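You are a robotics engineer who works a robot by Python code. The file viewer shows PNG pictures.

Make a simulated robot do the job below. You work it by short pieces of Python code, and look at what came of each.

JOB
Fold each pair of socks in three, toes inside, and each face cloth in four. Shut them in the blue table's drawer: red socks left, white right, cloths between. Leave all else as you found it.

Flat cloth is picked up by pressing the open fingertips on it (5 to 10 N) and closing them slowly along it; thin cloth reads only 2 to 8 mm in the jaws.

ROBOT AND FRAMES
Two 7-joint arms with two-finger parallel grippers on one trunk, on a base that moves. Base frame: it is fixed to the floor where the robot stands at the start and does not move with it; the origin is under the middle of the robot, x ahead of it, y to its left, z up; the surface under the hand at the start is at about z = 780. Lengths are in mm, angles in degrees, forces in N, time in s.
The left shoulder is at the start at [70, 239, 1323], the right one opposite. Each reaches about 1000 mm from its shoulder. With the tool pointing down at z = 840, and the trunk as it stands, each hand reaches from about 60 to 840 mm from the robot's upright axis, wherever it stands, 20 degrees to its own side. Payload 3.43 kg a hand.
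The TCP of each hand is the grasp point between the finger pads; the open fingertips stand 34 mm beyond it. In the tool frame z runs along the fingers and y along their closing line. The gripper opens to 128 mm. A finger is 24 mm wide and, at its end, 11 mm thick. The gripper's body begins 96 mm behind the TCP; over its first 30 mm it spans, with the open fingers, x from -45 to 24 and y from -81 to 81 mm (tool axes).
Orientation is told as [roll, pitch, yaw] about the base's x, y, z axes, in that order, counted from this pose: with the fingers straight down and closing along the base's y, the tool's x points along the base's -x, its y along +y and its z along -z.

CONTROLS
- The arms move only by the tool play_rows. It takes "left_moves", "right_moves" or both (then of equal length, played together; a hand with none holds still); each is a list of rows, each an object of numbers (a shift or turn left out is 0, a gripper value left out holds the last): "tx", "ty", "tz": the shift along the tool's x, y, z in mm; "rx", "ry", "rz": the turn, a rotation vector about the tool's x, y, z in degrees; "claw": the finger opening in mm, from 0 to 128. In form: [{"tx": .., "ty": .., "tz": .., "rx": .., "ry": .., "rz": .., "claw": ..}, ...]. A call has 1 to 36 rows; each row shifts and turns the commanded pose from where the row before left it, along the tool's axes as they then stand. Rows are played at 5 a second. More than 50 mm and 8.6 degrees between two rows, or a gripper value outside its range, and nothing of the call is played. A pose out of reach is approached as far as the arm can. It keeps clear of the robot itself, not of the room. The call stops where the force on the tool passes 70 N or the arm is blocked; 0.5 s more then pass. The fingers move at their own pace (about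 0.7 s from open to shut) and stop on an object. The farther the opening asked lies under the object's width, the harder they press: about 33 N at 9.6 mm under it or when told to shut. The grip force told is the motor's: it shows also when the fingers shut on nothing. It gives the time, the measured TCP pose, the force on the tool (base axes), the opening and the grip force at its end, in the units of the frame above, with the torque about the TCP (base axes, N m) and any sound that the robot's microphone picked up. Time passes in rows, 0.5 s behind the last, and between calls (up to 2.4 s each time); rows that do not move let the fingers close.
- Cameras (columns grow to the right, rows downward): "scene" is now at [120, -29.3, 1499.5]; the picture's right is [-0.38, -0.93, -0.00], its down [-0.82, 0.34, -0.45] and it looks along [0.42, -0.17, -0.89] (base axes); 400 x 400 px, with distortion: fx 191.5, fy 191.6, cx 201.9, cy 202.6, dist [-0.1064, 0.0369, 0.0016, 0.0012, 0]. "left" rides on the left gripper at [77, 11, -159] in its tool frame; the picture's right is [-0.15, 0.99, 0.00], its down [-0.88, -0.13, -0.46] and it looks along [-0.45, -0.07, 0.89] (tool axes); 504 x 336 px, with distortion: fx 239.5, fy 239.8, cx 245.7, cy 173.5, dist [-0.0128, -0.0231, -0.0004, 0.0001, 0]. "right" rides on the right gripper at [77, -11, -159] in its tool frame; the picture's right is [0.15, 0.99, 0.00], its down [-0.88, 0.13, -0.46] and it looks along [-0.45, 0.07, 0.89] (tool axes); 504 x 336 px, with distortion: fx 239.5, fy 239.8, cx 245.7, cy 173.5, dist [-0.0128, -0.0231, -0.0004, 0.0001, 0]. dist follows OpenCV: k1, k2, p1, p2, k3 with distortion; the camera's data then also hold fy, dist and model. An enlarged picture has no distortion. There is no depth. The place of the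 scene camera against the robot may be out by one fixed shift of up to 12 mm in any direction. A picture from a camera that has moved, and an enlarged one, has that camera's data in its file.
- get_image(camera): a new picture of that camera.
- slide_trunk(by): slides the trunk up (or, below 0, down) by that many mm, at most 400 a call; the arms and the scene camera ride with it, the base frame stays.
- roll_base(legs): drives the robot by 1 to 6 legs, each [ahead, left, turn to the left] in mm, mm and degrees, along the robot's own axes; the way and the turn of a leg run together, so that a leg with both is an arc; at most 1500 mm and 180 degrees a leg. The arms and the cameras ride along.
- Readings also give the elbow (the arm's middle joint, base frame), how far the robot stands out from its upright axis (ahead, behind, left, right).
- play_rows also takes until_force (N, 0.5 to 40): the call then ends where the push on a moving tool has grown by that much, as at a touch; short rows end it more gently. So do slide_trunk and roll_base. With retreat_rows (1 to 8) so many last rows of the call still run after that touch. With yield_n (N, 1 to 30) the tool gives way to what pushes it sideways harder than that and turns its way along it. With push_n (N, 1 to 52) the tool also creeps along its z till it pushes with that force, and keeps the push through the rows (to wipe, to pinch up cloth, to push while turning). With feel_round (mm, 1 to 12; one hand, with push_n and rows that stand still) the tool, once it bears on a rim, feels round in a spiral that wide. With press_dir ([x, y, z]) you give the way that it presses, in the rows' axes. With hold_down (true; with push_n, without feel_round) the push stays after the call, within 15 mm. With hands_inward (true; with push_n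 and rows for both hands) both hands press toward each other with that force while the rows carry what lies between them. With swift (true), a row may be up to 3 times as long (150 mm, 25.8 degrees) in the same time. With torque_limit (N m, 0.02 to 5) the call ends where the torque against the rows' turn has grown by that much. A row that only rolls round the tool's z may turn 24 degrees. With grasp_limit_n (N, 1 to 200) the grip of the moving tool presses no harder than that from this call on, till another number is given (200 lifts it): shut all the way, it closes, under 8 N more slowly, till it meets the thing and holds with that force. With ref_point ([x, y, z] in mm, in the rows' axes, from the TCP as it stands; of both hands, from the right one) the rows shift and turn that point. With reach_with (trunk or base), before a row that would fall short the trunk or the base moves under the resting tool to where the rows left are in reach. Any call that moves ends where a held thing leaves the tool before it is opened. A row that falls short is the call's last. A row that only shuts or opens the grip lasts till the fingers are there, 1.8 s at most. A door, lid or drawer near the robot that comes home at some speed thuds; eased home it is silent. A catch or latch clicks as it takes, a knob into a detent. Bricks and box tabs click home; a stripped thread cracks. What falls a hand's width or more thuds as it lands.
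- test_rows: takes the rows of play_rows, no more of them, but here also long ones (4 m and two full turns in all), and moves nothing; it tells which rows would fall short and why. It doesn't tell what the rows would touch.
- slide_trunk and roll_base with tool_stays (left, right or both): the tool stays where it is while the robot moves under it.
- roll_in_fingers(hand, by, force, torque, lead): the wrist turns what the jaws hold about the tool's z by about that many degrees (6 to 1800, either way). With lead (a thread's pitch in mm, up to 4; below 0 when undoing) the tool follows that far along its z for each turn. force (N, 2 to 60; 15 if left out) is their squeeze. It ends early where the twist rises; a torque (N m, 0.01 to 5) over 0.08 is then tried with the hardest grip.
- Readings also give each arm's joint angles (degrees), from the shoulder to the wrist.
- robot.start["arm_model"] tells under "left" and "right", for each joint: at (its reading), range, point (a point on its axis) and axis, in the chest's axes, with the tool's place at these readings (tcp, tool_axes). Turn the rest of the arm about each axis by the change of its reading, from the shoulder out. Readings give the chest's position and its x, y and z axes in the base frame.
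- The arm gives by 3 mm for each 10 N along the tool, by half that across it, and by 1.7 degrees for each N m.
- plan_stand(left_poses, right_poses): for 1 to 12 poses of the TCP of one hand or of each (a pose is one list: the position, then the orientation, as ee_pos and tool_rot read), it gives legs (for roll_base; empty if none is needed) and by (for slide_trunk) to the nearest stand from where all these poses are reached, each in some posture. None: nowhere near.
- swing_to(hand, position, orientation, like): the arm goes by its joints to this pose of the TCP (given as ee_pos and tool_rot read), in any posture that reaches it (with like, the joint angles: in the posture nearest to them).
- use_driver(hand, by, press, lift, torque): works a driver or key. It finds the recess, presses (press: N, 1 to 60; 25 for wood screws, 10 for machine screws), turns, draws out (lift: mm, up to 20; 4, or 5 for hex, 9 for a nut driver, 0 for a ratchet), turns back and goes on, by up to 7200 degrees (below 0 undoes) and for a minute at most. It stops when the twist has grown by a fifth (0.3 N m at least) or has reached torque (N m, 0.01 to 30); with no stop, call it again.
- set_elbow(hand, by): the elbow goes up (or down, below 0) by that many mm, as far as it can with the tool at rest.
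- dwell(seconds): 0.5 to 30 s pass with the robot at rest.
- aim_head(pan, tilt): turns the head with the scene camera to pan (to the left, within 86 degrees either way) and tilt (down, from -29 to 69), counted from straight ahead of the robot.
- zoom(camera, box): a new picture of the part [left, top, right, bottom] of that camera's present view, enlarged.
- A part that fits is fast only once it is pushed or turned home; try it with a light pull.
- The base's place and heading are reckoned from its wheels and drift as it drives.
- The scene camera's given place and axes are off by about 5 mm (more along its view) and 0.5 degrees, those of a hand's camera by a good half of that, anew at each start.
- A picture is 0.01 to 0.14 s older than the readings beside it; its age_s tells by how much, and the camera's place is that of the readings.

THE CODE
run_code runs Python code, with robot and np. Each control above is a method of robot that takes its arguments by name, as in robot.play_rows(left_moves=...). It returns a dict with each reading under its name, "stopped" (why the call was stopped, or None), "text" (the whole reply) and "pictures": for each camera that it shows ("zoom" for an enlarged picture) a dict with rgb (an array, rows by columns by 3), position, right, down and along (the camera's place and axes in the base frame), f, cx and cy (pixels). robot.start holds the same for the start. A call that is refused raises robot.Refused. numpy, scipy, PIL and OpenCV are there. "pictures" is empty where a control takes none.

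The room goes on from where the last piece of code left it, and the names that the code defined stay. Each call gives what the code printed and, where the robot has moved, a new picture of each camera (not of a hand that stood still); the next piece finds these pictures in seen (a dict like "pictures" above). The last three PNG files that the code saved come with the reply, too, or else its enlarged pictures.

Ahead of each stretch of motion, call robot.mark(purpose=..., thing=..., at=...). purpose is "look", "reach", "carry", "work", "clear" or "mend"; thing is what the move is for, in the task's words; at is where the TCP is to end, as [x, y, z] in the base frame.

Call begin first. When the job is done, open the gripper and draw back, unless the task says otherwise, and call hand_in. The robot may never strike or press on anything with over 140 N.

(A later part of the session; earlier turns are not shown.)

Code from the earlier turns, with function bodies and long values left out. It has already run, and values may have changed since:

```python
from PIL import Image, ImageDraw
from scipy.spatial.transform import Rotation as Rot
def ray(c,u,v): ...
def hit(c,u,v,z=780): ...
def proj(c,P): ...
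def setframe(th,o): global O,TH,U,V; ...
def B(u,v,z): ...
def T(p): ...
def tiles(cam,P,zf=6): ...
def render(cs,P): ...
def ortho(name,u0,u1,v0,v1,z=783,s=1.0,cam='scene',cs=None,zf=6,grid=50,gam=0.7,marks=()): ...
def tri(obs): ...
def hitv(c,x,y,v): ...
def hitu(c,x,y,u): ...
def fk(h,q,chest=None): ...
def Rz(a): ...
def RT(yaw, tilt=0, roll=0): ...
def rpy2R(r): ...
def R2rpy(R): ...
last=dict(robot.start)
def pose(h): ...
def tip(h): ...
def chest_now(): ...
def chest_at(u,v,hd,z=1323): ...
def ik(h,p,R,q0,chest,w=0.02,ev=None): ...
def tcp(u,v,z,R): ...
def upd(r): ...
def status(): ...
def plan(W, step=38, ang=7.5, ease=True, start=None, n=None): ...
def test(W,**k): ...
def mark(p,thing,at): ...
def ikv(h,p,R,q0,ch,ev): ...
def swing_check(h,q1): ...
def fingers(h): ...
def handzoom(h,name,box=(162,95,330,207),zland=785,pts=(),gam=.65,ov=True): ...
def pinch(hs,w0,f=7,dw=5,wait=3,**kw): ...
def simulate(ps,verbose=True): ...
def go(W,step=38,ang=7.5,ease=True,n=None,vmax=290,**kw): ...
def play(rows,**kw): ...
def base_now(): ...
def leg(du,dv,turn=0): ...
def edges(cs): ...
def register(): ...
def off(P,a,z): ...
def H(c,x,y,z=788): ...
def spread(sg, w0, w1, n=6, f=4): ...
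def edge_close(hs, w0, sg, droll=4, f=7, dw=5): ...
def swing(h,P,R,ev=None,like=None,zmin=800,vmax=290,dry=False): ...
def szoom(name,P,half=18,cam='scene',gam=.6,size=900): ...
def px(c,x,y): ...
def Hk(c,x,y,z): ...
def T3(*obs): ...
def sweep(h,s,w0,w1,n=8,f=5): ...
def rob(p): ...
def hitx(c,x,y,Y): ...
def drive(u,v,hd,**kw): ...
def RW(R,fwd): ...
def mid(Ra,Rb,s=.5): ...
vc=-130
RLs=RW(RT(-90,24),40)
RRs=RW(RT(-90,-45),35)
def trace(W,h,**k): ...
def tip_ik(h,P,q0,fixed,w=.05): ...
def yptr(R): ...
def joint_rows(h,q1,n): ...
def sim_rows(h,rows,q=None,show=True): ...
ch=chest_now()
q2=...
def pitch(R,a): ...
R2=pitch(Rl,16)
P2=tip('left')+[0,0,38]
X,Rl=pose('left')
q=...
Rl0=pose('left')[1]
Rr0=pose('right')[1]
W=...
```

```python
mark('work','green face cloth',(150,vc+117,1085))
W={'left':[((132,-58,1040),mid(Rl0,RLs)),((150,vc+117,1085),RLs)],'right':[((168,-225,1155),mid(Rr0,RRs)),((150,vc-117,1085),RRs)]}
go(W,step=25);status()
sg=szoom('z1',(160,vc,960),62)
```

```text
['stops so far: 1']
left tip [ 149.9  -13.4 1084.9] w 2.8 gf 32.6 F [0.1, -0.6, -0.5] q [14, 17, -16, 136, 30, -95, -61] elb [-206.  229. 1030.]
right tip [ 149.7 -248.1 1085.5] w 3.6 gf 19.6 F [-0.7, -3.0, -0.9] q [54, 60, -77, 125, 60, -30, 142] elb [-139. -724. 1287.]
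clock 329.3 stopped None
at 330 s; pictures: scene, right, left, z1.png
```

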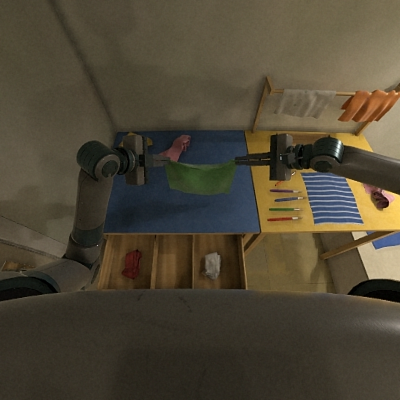

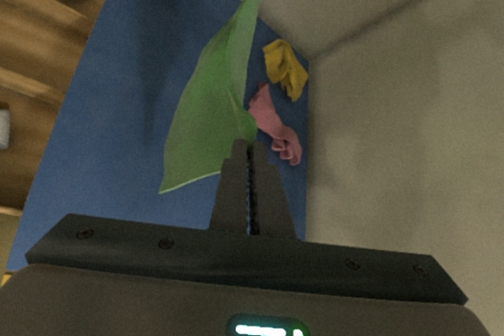

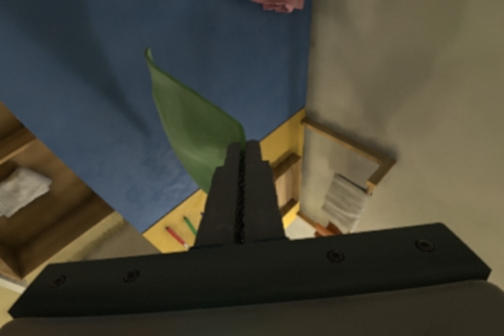

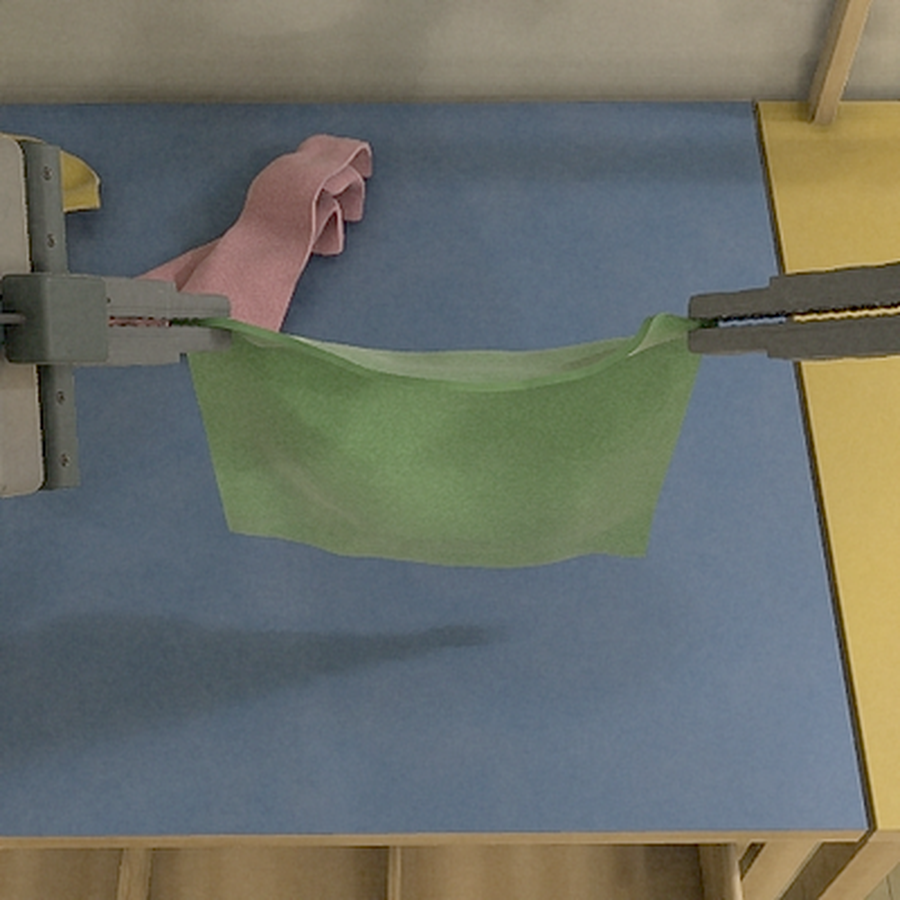

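```python
sg=szoom('z1',(160,vc,960),50)
lg=szoom('z2',(165,0,830),60,'left',size=800);hg=szoom('z3',(165,-260,830),60,'right',size=800)
```

```text
at 331 s; pictures: z1.png, z2.png, z3.png
```

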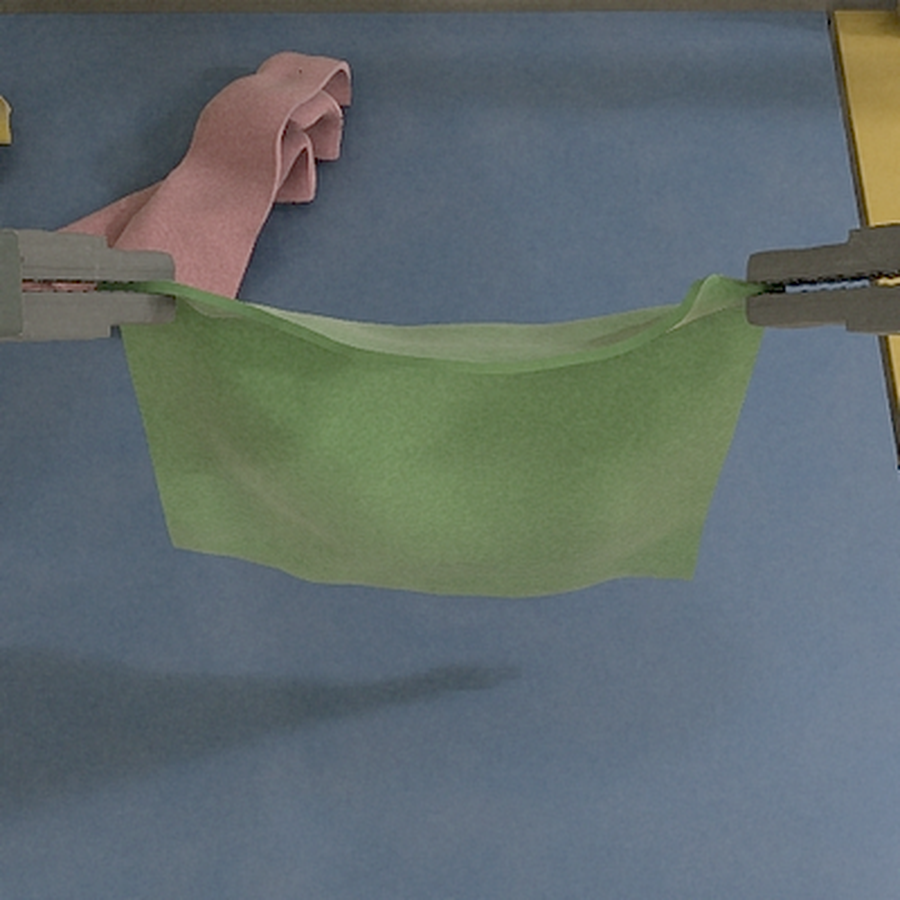

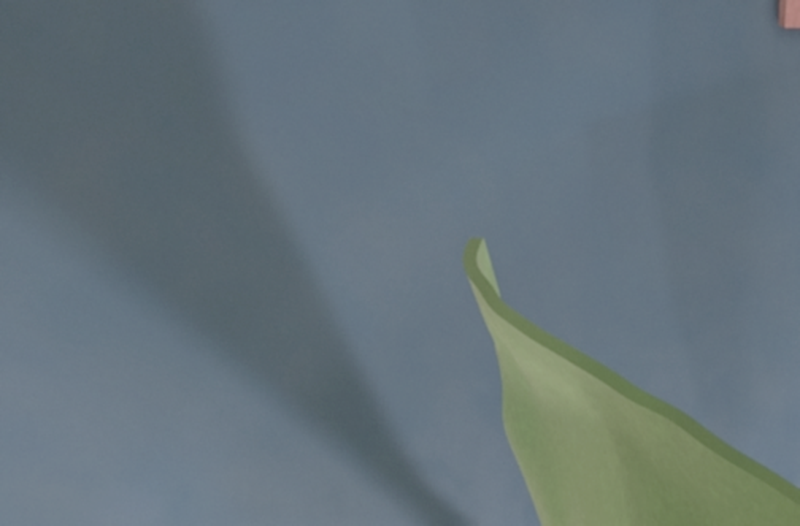

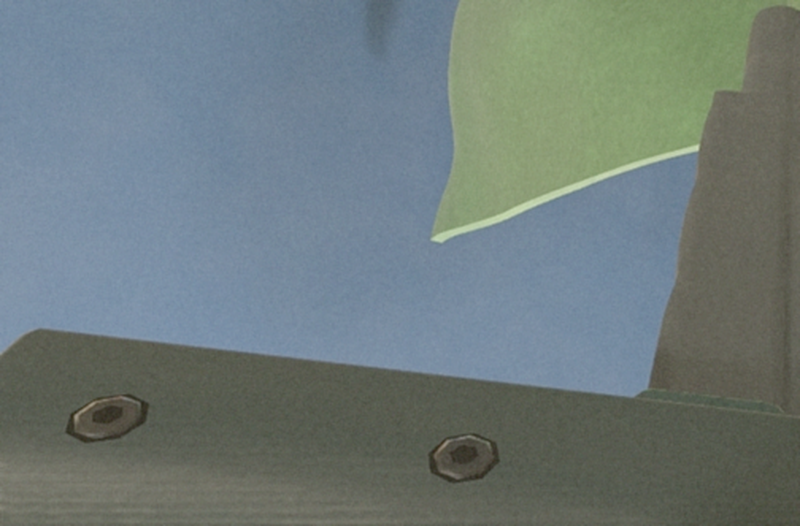

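```python
bl=T3((sg,174,546),(lg,477,239));br=T3((sg,692,578),(hg,435,240));print(bl,br,np.linalg.norm(bl[0]-br[0]))
print(np.linalg.norm(bl[0]-tip('left')),np.linalg.norm(br[0]-tip('right')))
print(Hk(sg,500,597,830))
```

```text
(array([177.1,  12.8, 858.1]), array([1.1, 1.1])) (array([ 166.5, -253.8,  843.6]), array([2.5, 2.5])) 267.20435999436836
229.88199725871002 242.54362545492248
[ 160.9 -155.3  830. ]
at 331 s; pictures: none, as the robot has not moved
```

```python
RL1=RW(RT(-90,24),30);RR1=RW(RT(-90,-36),28)
def both(path,half,Rl,Rr,dR=(0,0,0)):
    n=len(path);Rl=Rl if isinstance(Rl,list) else [Rl]*n;Rr=Rr if isinstance(Rr,list) else [Rr]*n
    return {'left':[((u,vc+half,z),R) for (u,z),R in zip(path,Rl)],'right':[(np.array((u,vc-half,z))+dR,R) for (u,z),R in zip(path,Rr)]}
W=both([(140,1048),(185,1000),(265,925),(335,868)],121,[RLs,RLs,RL1,RL1],[RRs,RRs,RR1,RR1],dR=(5,0,6))
test(W,step=22)
```

```text
rows 16
 sim left err 0.0 elbow v max 236 min z 1020 end [-116.  182. 1060.] q [27, 11, -19, 76, 35, -65, -83]
 sim right err 0.0 elbow v max -568 min z 1201 end [ -30. -568. 1201.] q [54, 32, -80, 66, 96, -30, 96]
every row is in reach
at 331 s; pictures: scene
```

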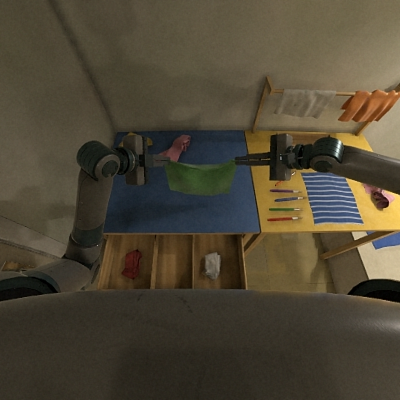

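```python
go(W,step=22);status()
_=ortho('top',80,420,-330,70,s=2.4,z=784,grid=25)
handzoom('left','hl',box=(0,0,504,336),ov=False);handzoom('right','hr',box=(0,0,504,336),ov=False);
```

```text
['stops so far: 1']
left tip [335.1  -7.9 868.5] w 2.8 gf 32.9 F [1.4, -0.1, -0.1] q [27, 12, -20, 78, 36, -66, -83] elb [-119.  187. 1060.]
right tip [ 339.6 -250.5  873.6] w 3.6 gf 20.5 F [-0.6, -2.3, -1.0] q [55, 33, -83, 68, 95, -28, 98] elb [ -29. -575. 1207.]
clock 335.8 stopped None
at 336 s; pictures: scene, right, left, top.png, hl.png, hr.png
```

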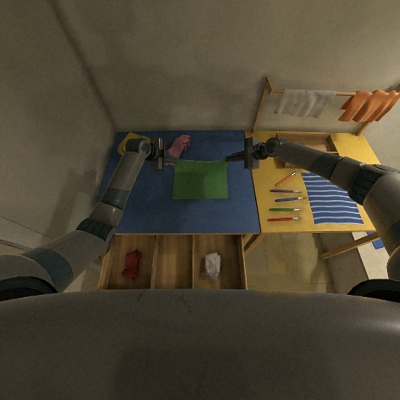

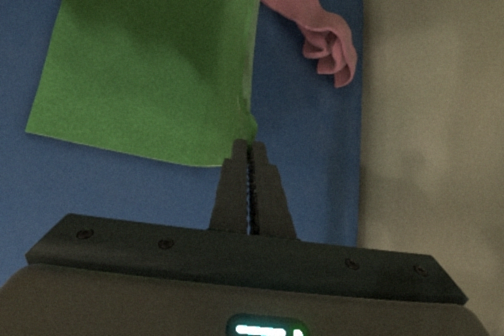

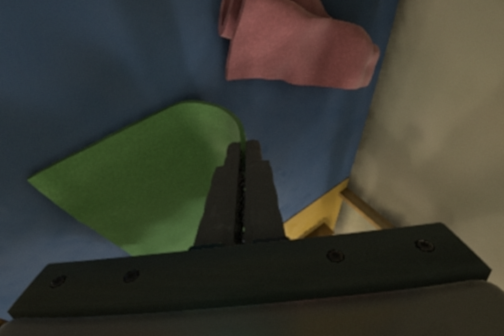

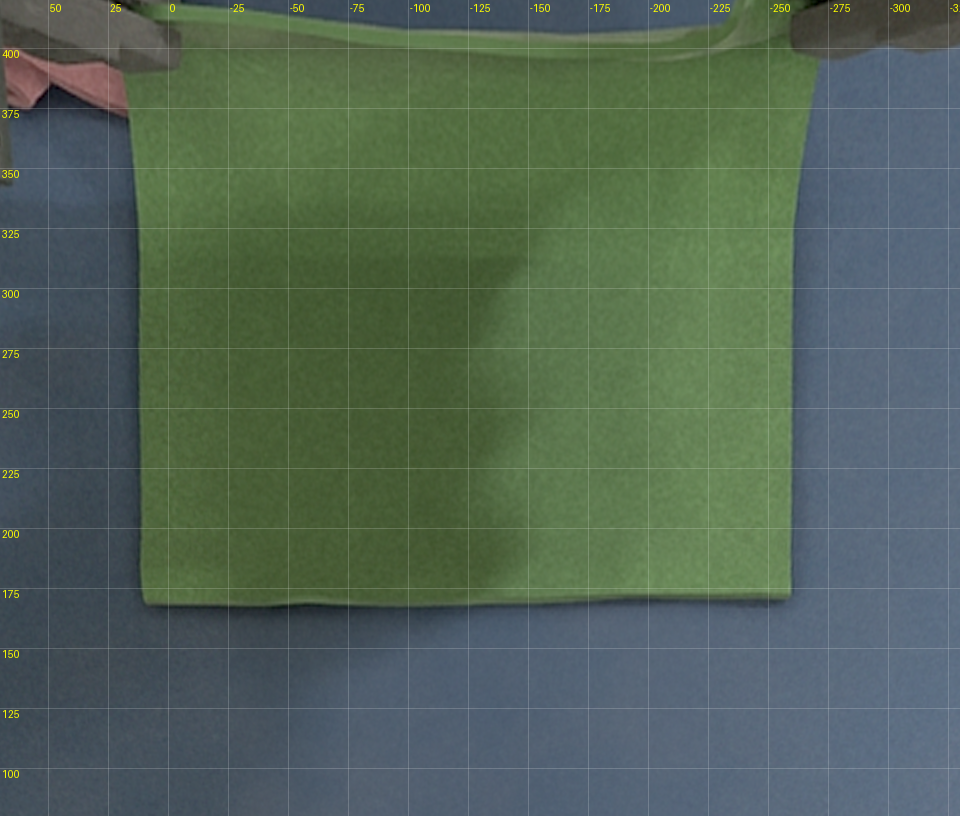

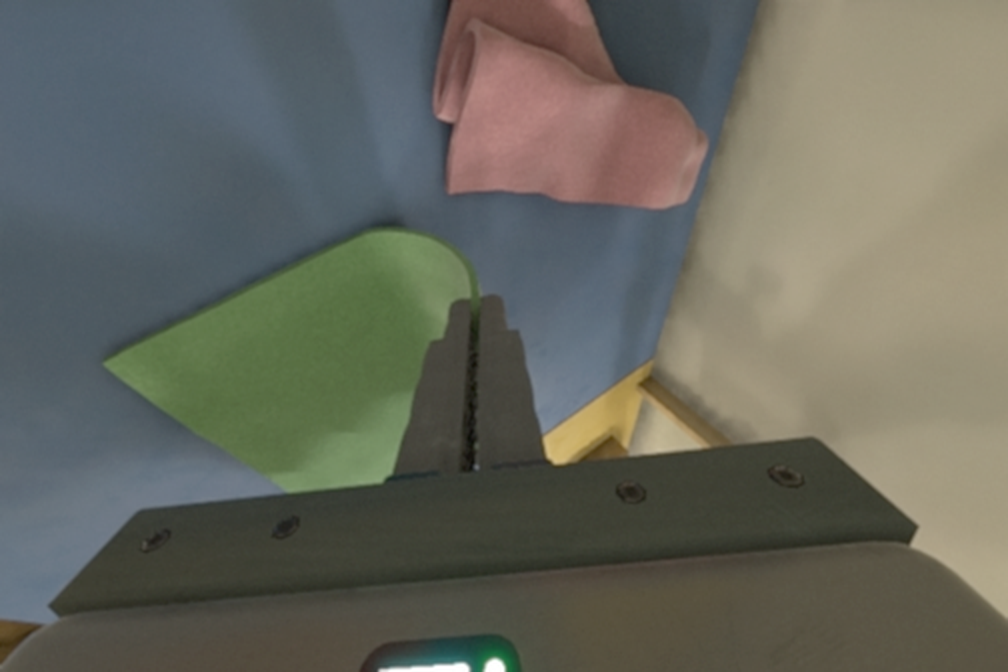

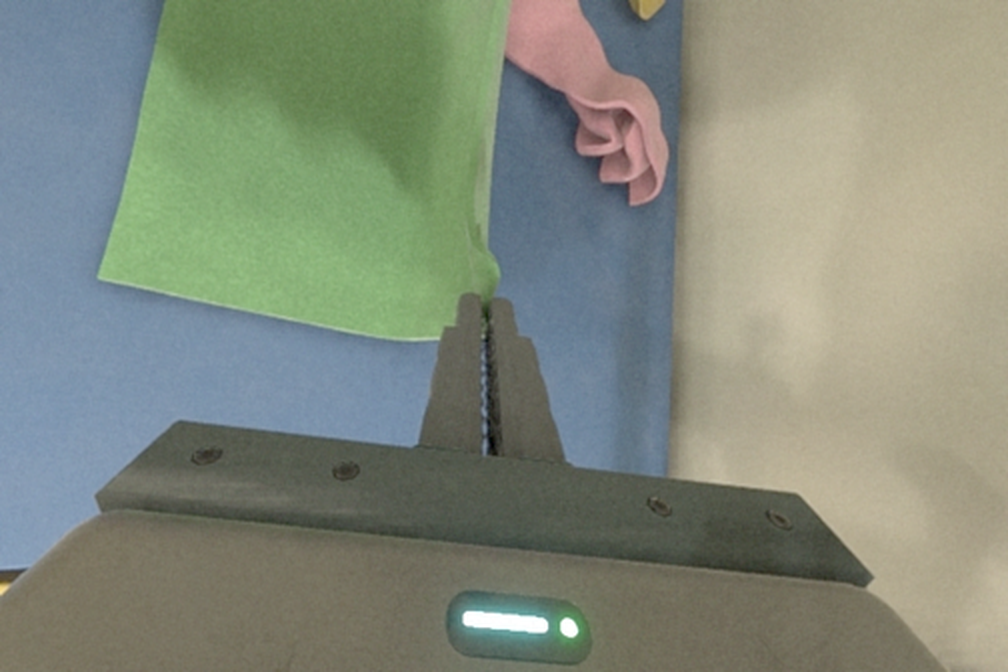

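```python
mark('work','green face cloth',(191,-5,800))
RL2=RW(RT(-90,24),45);RR2=RW(RT(-90,-32),40)
W={'left':[((290,-7,878),RL1),((235,-6,858),mid(RL1,RL2)),((195,-5,818),RL2),((191,-5,801),RL2)],
   'right':[((287,-251,884),RR1),((230,-251,862),mid(RR1,RR2)),((189,-251,819),RR2),((185,-251,802),RR2)]}
test(W,step=20);go(W,step=20);status()
_=ortho('top',110,360,-310,60,s=2.8,z=788,grid=25)
handzoom('left','hl',box=(100,40,400,240),ov=False);handzoom('right','hr',box=(100,20,400,220),ov=False);
```

```text
rows 11
 sim left err 0.0 elbow v max 216 min z 1005 end [-302.  215. 1005.] q [0, 15, -20, 95, 28, -42, -86]
 sim right err 0.0 elbow v max -581 min z 1113 end [-176. -618. 1113.] q [25, 40, -67, 92, 29, -22, 138]
every row is in reach
['stops so far: 1']
left tip [190.7  -5.4 800.6] w 2.8 gf 32.5 F [0.4, -0.5, -0.2] q [0, 15, -19, 96, 29, -42, -87] elb [-305.  213. 1005.]
right tip [ 184.3 -251.7  802.4] w 3.6 gf 19.8 F [-0.1, -1.8, 0.0] q [27, 40, -70, 93, 26, -21, 143] elb [-170. -624. 1120.]
clock 339.1 stopped None
at 339 s; pictures: scene, right, left, top.png, hl.png, hr.png
```

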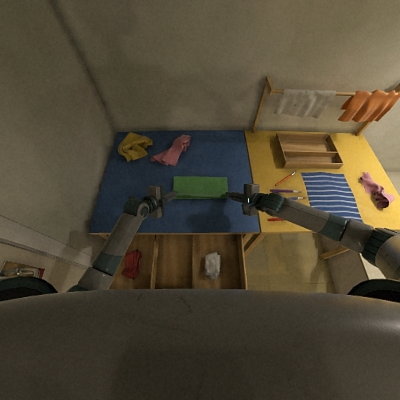

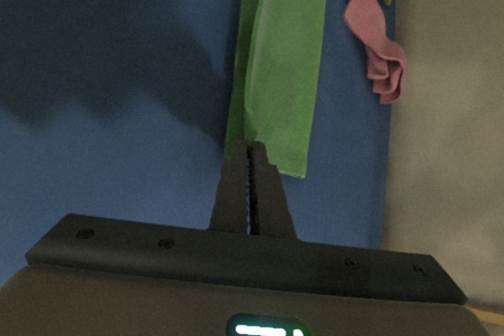

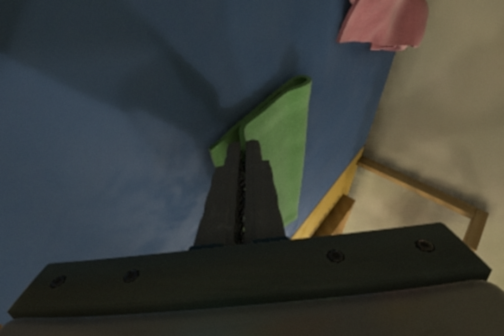

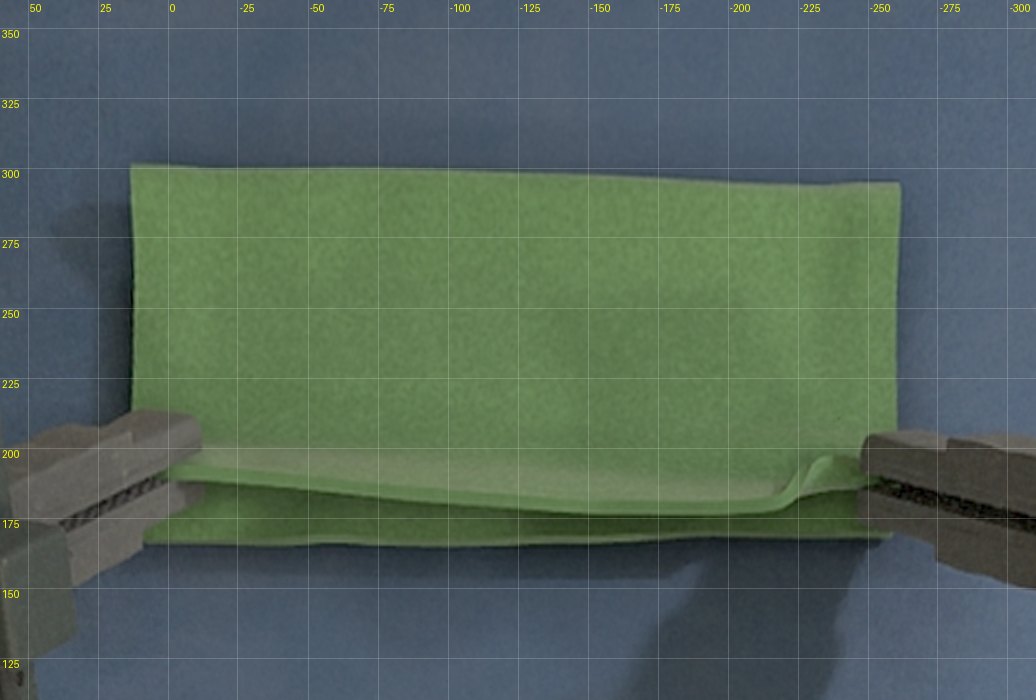

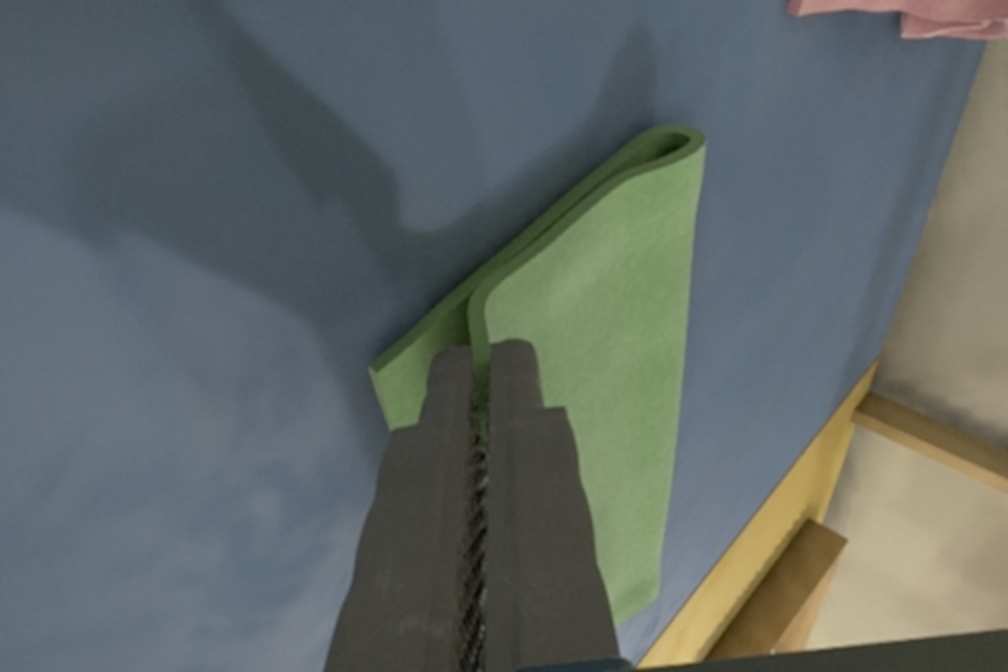

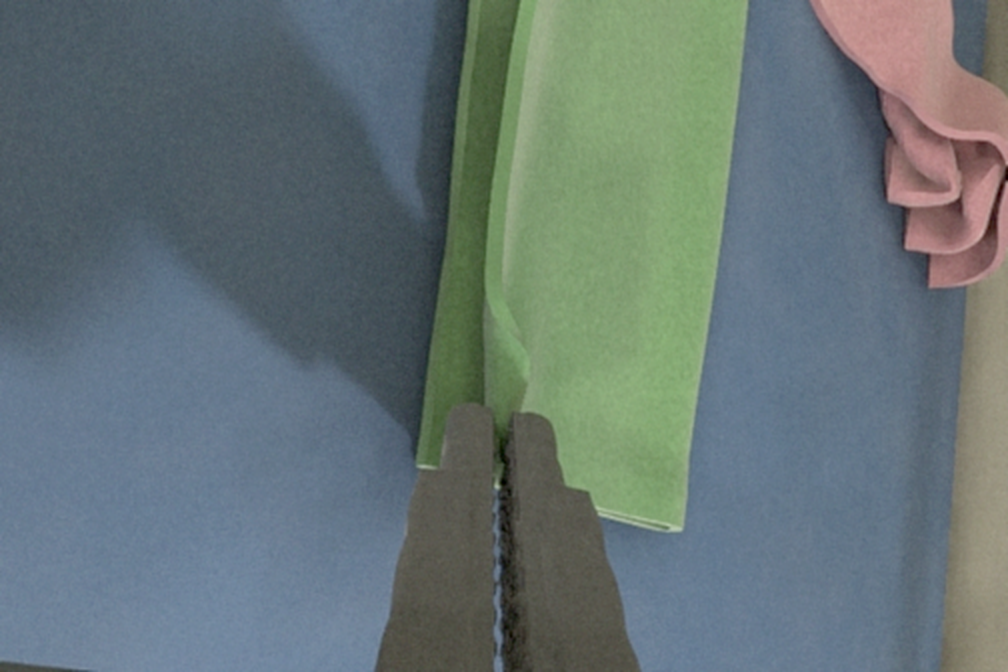

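```python
mark('clear','green face cloth',(150,20,850))
def release(hs,w=18,back=42):
    rows={h:[dict(ty=s*(w-3)/4,claw=w/2+2),dict(ty=s*(w-3)/4,claw=w),dict(tz=-back*.25),dict(tz=-back*.4),dict(tz=-back*.35)] for h,s in hs.items()}
    return play(rows)
release({'left':1,'right':1});status()
_=ortho('top',110,360,-310,60,s=2.8,z=788,grid=25)
```

```text
['stops so far: 1']
left tip [169.6  11.6 833.3] w 17.8 gf 0.1 F [0.6, -0.5, -1.0] q [-3, 18, -17, 104, 29, -46, -84] elb [-327.  233. 1010.]
right tip [ 168.3 -274.1  834.9] w 17.6 gf 0.0 F [-0.1, -3.2, -1.0] q [27, 46, -69, 100, 25, -24, 145] elb [-182. -655. 1143.]
clock 340.8 stopped None
at 341 s; pictures: scene, right, left, top.png
```

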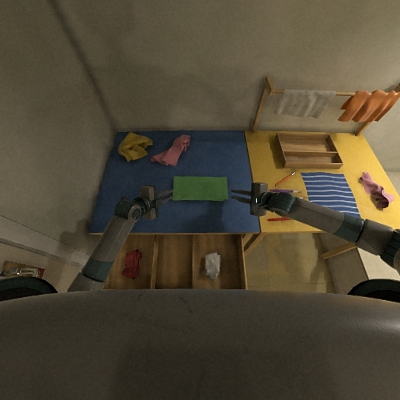

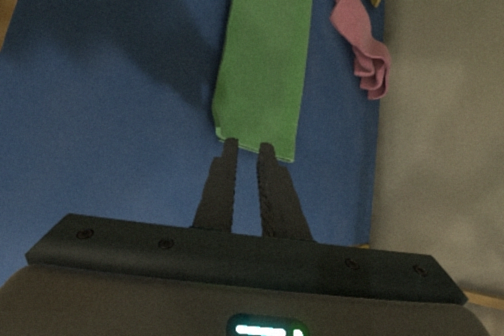

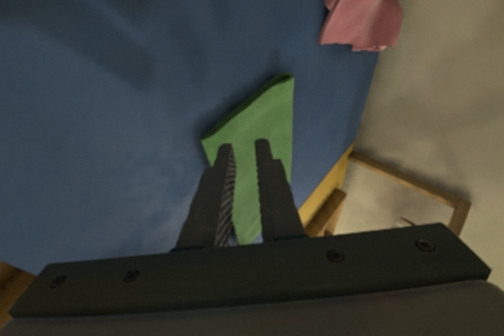

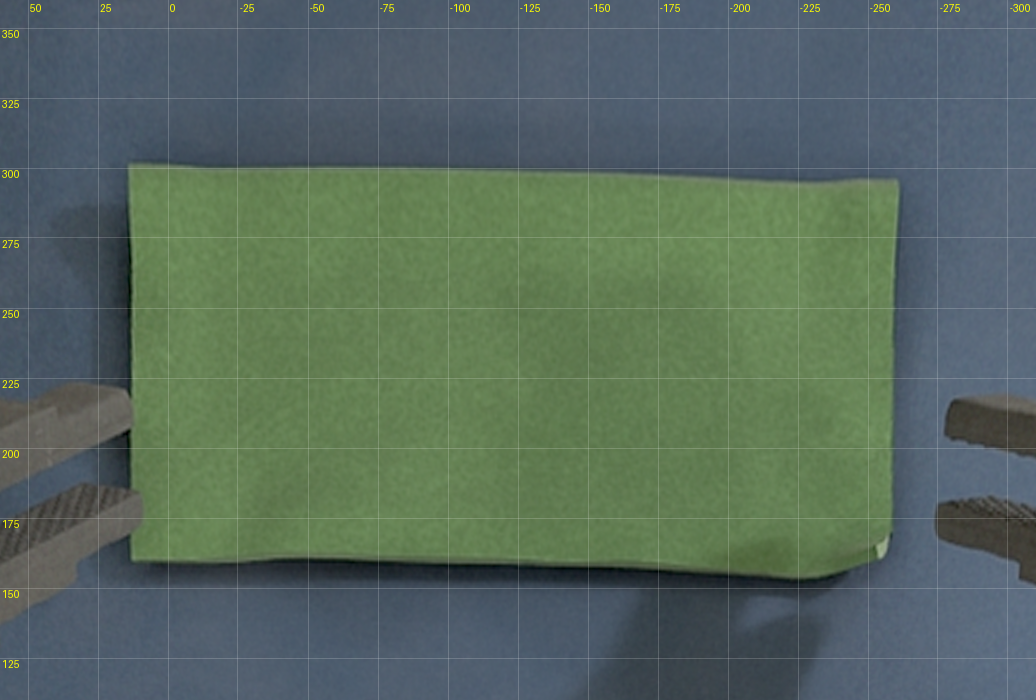

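```python
mark('reach','green face cloth',(228,-249,786))
RLf=RT(0,22,10)
W={'left':[((185,-60,870),mid(pose('left')[1],RLf,.45),26),((218,-230,840),RLf,32),((224,-250,808),RLf)],'right':[((120,-360,865),RR2,30),((80,-420,880),RR2),(None,)]}
test(W);go(W);status()
handzoom('left','hl',zland=786);
```

```text
rows 16
 sim left err 0.0 elbow v max 210 min z 992 end [-126.  -74. 1097.] q [29, -23, -36, 52, -22, -79, 46]
 sim right err 0.0 elbow v max -662 min z 1151 end [-267. -754. 1251.] q [19, 68, -68, 110, 27, -10, 147]
every row is in reach
['stops so far: 1']
left tip [ 224.4 -250.   808.6] w 32.8 gf 0.0 F [-0.4, 2.1, -0.1] q [42, -12, -70, 54, 12, -82, 67] elb [ -52.  -13. 1125.]
right tip [  79.9 -420.   879.2] w 30.8 gf 0.2 F [-0.7, -2.5, -0.2] q [17, 68, -66, 111, 27, -11, 146] elb [-271. -755. 1248.]
clock 347.8 stopped None
at 348 s; pictures: scene, right, left, hl.png
```

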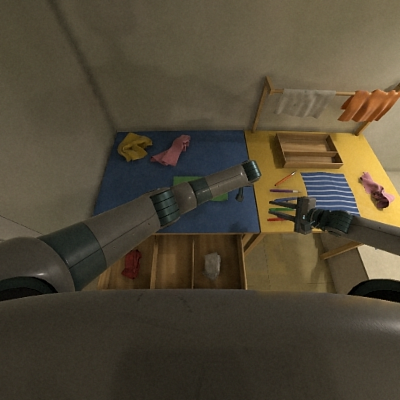

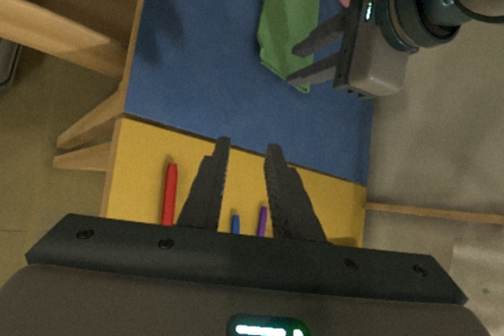

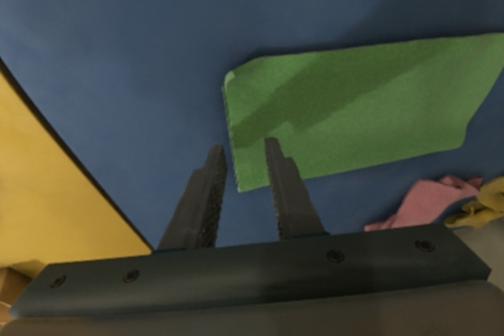

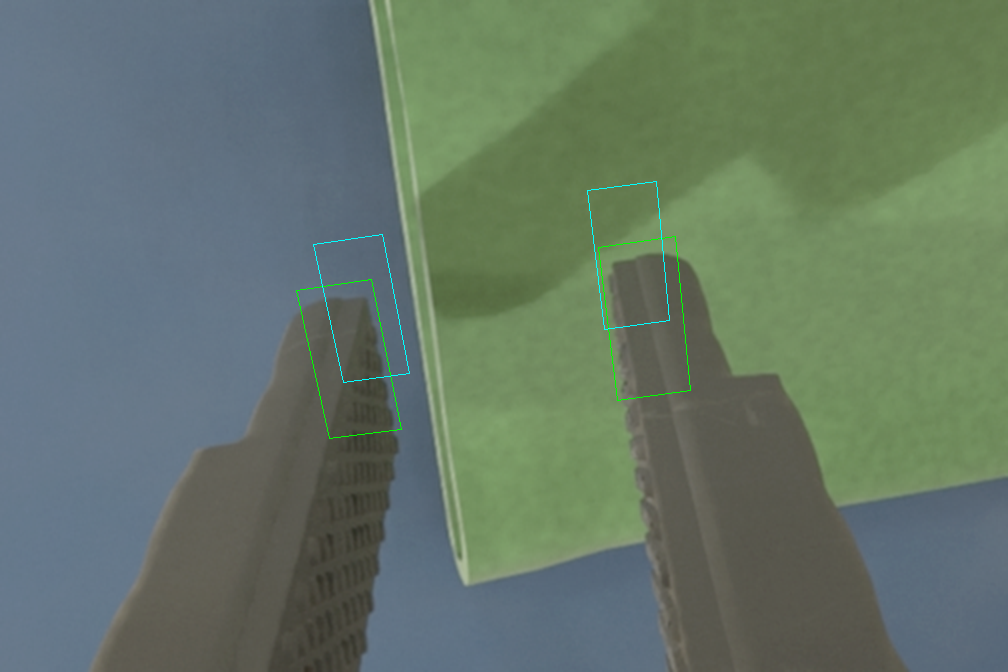

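```python
go({'left':[((236,-247.5,787.5),RLf)]},step=14)
play({'left':[{},{},{}]},push_n=7);status()
edge_close(['left'],32,{'left':-1},droll=3);status()
handzoom('left','hl0',ov=False)
p=tip('left')
mark('work','green face cloth',(236,-12,803))
go({'left':[(p+[0,12,30],RT(0,22,8)),(p+[0,50,72],RT(0,22,0))]},step=18);status()
handzoom('left','hl',box=(100,20,420,233),ov=False)
hg=szoom('z3',(230,-190,820),60,'right',size=1000)
```

```text
['stops so far: 1']
['stops so far: 1']
left tip [ 235.  -248.1  788.9] w 32.4 gf 0.1 F [-2.9, 4.9, 6.4] q [43, -14, -70, 46, 12, -77, 65] elb [ -53.  -27. 1131.]
right tip [  79.5 -420.1  879.3] w 30.8 gf 0.0 F [-0.6, -2.5, -0.3] q [18, 68, -66, 111, 27, -10, 146] elb [-270. -755. 1248.]
clock 349.6 stopped None
['stops so far: 1']
left tip [ 237.1 -236.1  789.3] w 4.8 gf 19.9 F [-1.1, -0.7, 5.4] q [43, -15, -71, 45, 10, -78, 66] elb [ -52.  -30. 1132.]
right tip [  79.7 -420.6  879.2] w 30.8 gf 0.0 F [-0.6, -2.4, -0.1] q [18, 68, -66, 111, 27, -11, 146] elb [-270. -755. 1248.]
clock 351.6 stopped None
['stops so far: 1']
left tip [ 236.4 -183.3  858. ] w 3.8 gf 33.5 F [-0.1, 0.4, -0.7] q [40, 3, -64, 79, 18, -85, 61] elb [ -48.  104. 1104.]
right tip [  80.1 -420.6  879.1] w 30.8 gf 0.0 F [-1.0, -2.3, -0.4] q [18, 68, -66, 111, 27, -10, 146] elb [-271. -756. 1248.]
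clock 353.8 stopped None
at 354 s; pictures: scene, left, hl0.png, hl.png, z3.png
```

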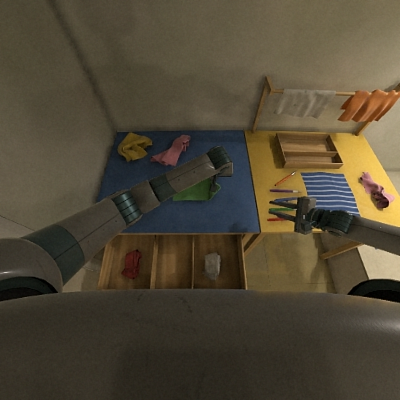

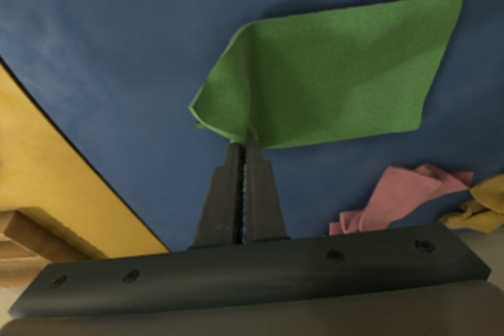

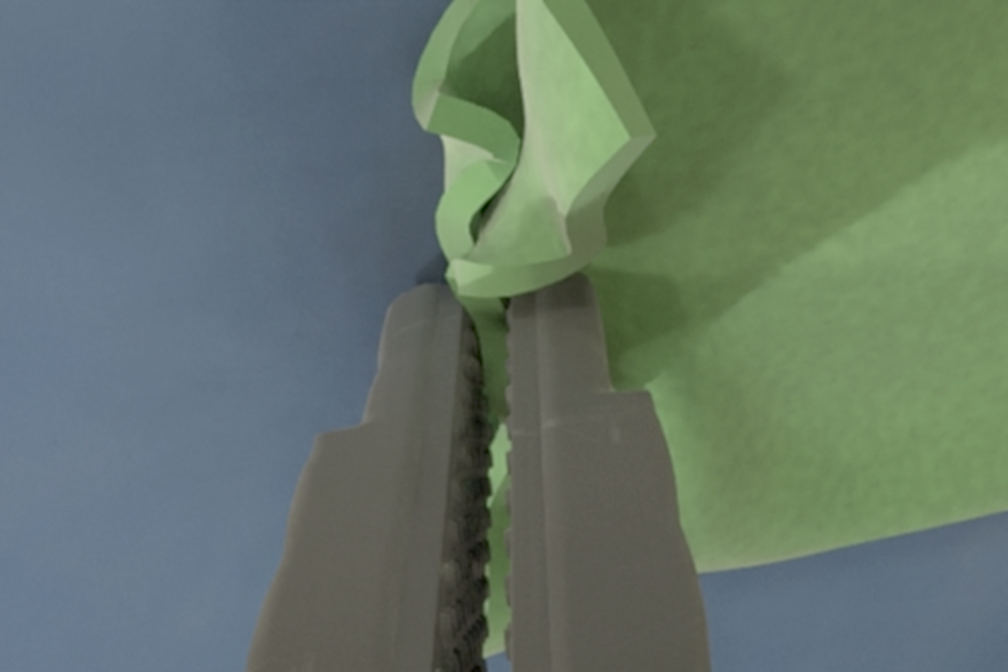

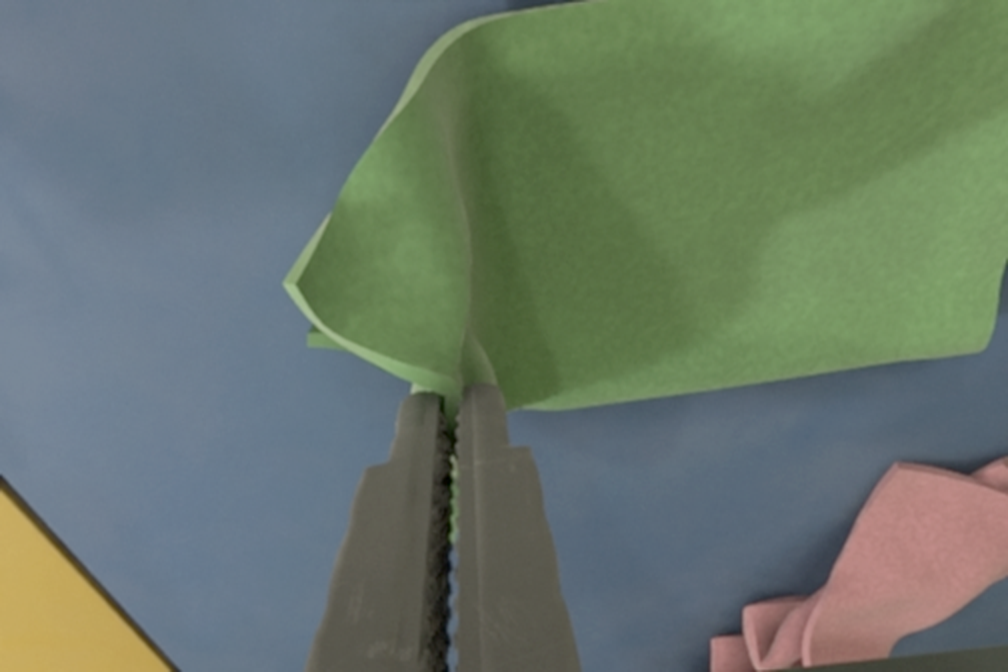

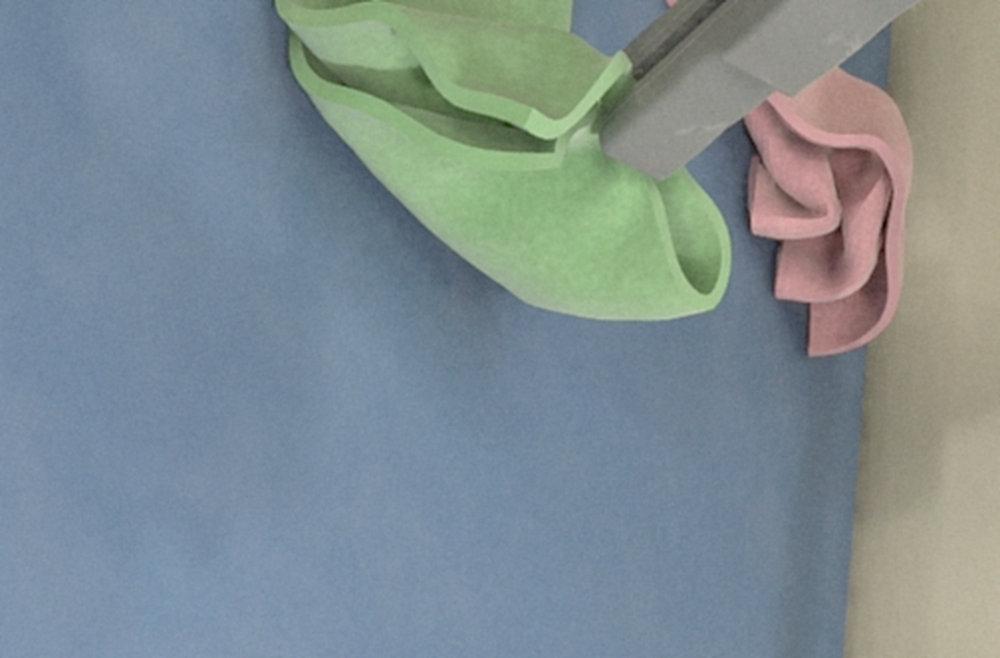

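```python
import inspect
status()
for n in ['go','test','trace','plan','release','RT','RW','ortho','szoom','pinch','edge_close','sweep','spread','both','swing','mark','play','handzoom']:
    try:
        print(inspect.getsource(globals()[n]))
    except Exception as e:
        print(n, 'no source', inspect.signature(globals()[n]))
```

```text
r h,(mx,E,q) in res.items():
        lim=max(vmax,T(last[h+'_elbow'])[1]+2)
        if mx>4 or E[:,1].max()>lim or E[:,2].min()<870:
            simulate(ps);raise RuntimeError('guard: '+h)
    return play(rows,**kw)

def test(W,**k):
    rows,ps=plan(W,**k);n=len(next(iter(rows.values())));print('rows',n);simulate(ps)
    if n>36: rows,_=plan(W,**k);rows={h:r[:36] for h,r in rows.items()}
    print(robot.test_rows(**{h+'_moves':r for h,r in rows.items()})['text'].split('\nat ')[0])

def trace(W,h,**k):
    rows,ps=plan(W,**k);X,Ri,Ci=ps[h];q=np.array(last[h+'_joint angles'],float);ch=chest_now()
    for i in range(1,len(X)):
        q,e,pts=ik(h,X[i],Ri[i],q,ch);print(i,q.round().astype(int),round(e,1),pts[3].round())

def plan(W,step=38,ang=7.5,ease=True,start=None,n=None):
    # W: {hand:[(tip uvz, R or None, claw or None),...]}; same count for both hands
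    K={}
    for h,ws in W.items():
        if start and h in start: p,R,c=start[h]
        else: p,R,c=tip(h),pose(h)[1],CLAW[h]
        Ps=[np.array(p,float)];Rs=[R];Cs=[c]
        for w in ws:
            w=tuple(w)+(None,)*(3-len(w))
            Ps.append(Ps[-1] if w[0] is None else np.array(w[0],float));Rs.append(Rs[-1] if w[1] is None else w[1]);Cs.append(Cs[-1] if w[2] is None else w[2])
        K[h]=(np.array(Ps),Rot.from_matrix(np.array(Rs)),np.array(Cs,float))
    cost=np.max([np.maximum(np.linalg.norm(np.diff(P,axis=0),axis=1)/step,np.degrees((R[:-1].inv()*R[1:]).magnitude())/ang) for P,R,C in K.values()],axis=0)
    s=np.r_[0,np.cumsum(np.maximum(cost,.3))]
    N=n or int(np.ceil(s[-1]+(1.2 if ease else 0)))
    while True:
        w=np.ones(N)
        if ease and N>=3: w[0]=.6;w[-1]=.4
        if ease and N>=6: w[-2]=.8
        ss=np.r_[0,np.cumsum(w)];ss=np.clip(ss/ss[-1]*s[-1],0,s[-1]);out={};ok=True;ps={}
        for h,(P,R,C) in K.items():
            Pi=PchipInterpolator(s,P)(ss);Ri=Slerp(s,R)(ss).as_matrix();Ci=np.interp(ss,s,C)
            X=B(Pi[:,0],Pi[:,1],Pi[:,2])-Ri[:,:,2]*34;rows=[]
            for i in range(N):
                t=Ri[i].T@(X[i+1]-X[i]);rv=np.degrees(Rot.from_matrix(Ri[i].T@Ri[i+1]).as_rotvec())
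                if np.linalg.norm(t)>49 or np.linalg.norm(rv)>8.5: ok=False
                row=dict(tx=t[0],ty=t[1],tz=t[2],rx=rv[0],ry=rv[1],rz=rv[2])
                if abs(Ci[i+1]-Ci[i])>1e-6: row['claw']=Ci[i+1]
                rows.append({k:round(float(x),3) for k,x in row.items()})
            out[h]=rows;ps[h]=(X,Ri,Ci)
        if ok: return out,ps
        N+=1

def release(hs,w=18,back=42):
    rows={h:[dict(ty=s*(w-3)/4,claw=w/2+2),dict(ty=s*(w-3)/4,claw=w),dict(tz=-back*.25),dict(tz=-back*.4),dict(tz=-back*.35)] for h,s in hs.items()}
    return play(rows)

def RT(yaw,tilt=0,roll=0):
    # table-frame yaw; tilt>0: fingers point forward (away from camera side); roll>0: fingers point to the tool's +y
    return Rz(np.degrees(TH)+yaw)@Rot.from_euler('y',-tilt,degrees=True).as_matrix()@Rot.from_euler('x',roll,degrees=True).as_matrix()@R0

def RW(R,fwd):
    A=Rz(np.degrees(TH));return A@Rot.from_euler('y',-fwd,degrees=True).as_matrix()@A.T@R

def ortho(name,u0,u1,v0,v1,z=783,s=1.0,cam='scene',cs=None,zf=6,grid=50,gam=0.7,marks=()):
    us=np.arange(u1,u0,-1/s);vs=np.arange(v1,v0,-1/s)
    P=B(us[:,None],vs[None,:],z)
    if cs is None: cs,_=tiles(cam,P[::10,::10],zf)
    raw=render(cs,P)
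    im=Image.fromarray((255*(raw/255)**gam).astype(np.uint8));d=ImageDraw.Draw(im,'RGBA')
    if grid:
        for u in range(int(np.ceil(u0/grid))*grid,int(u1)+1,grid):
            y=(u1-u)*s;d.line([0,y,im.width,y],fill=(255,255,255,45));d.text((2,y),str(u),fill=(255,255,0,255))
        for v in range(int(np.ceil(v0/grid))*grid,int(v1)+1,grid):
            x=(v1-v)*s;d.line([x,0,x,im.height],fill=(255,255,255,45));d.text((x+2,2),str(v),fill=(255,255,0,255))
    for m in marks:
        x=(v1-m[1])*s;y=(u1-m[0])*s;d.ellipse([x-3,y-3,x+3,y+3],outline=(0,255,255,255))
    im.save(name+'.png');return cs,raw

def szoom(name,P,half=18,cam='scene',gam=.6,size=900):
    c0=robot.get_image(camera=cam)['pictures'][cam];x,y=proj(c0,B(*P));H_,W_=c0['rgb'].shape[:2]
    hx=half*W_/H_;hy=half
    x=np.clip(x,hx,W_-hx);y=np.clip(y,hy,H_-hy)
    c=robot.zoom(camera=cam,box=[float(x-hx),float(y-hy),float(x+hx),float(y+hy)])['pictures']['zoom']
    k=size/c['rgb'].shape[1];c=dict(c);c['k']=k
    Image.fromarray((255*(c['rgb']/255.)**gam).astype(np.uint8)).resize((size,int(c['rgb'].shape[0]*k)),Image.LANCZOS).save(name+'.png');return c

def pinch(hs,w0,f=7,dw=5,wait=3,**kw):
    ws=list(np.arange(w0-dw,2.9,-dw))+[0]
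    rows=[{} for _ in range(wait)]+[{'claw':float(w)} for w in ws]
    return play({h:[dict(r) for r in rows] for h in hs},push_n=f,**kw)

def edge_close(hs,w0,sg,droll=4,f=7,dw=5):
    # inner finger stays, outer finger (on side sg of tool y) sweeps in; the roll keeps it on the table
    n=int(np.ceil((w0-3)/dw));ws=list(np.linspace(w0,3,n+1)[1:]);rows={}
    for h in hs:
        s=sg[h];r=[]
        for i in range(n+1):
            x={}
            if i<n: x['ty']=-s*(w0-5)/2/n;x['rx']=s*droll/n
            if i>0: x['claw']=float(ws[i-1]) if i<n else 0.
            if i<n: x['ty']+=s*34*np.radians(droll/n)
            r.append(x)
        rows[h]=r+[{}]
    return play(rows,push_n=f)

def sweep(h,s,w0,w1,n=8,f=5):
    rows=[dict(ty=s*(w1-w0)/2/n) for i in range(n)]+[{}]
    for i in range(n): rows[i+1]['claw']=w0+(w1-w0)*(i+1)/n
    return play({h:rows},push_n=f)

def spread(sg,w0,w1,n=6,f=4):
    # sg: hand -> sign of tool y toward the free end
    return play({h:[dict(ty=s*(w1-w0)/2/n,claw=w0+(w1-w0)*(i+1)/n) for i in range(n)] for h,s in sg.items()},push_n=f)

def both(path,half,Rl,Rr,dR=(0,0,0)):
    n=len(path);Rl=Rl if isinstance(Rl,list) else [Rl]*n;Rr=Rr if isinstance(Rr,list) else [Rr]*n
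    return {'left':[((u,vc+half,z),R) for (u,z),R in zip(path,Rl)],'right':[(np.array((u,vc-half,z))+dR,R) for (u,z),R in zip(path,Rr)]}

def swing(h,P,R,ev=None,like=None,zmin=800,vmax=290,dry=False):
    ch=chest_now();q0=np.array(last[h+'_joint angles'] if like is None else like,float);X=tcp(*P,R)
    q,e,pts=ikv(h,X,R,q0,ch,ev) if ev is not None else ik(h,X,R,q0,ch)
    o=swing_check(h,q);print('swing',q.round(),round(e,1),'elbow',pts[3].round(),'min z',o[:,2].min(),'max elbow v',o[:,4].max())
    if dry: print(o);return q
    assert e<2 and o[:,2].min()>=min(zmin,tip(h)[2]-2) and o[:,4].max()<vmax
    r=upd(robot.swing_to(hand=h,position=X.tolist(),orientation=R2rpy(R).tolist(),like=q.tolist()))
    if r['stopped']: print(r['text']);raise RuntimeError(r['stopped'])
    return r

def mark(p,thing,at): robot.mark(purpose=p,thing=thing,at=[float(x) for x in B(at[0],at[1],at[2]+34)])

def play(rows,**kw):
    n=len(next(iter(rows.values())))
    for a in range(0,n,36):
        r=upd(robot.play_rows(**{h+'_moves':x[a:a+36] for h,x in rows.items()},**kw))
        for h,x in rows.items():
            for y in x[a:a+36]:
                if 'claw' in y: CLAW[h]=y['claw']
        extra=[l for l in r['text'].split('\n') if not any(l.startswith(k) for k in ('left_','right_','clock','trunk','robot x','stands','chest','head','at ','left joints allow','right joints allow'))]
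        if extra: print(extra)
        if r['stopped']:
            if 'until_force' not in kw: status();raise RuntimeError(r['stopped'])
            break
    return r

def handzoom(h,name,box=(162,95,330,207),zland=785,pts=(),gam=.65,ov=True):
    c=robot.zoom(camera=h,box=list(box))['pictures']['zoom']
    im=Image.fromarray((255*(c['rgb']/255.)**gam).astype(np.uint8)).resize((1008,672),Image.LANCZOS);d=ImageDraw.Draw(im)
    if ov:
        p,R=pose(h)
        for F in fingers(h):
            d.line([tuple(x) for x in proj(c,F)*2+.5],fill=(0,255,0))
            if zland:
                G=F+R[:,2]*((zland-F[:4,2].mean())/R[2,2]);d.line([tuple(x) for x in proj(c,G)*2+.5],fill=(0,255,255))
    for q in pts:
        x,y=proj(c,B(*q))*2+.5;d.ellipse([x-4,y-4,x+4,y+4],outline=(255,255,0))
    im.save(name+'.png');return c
at 354 s; pictures: none, as the robot has not moved
```

```python
status()
cs,_=ortho('o1',-60,660,-400,400,s=1.2)
c1=szoom('z1',(230,-120,820),half=50)
c=robot.get_image(camera='left')['pictures']['left']
Image.fromarray((255*(c['rgb']/255.)**.65).astype(np.uint8)).resize((1008,672),Image.LANCZOS).save('l.png')
```

```text
left tip [ 236.4 -183.3  858. ] w 3.8 gf 33.5 F [-0.1, 0.4, -0.7] q [40, 3, -64, 79, 18, -85, 61] elb [ -48.  104. 1104.]
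right tip [  80.1 -420.6  879.1] w 30.8 gf 0.0 F [-1.0, -2.3, -0.4] q [18, 68, -66, 111, 27, -10, 146] elb [-271. -756. 1248.]
clock 353.8 stopped None
at 354 s; pictures: o1.png, z1.png, l.png
```

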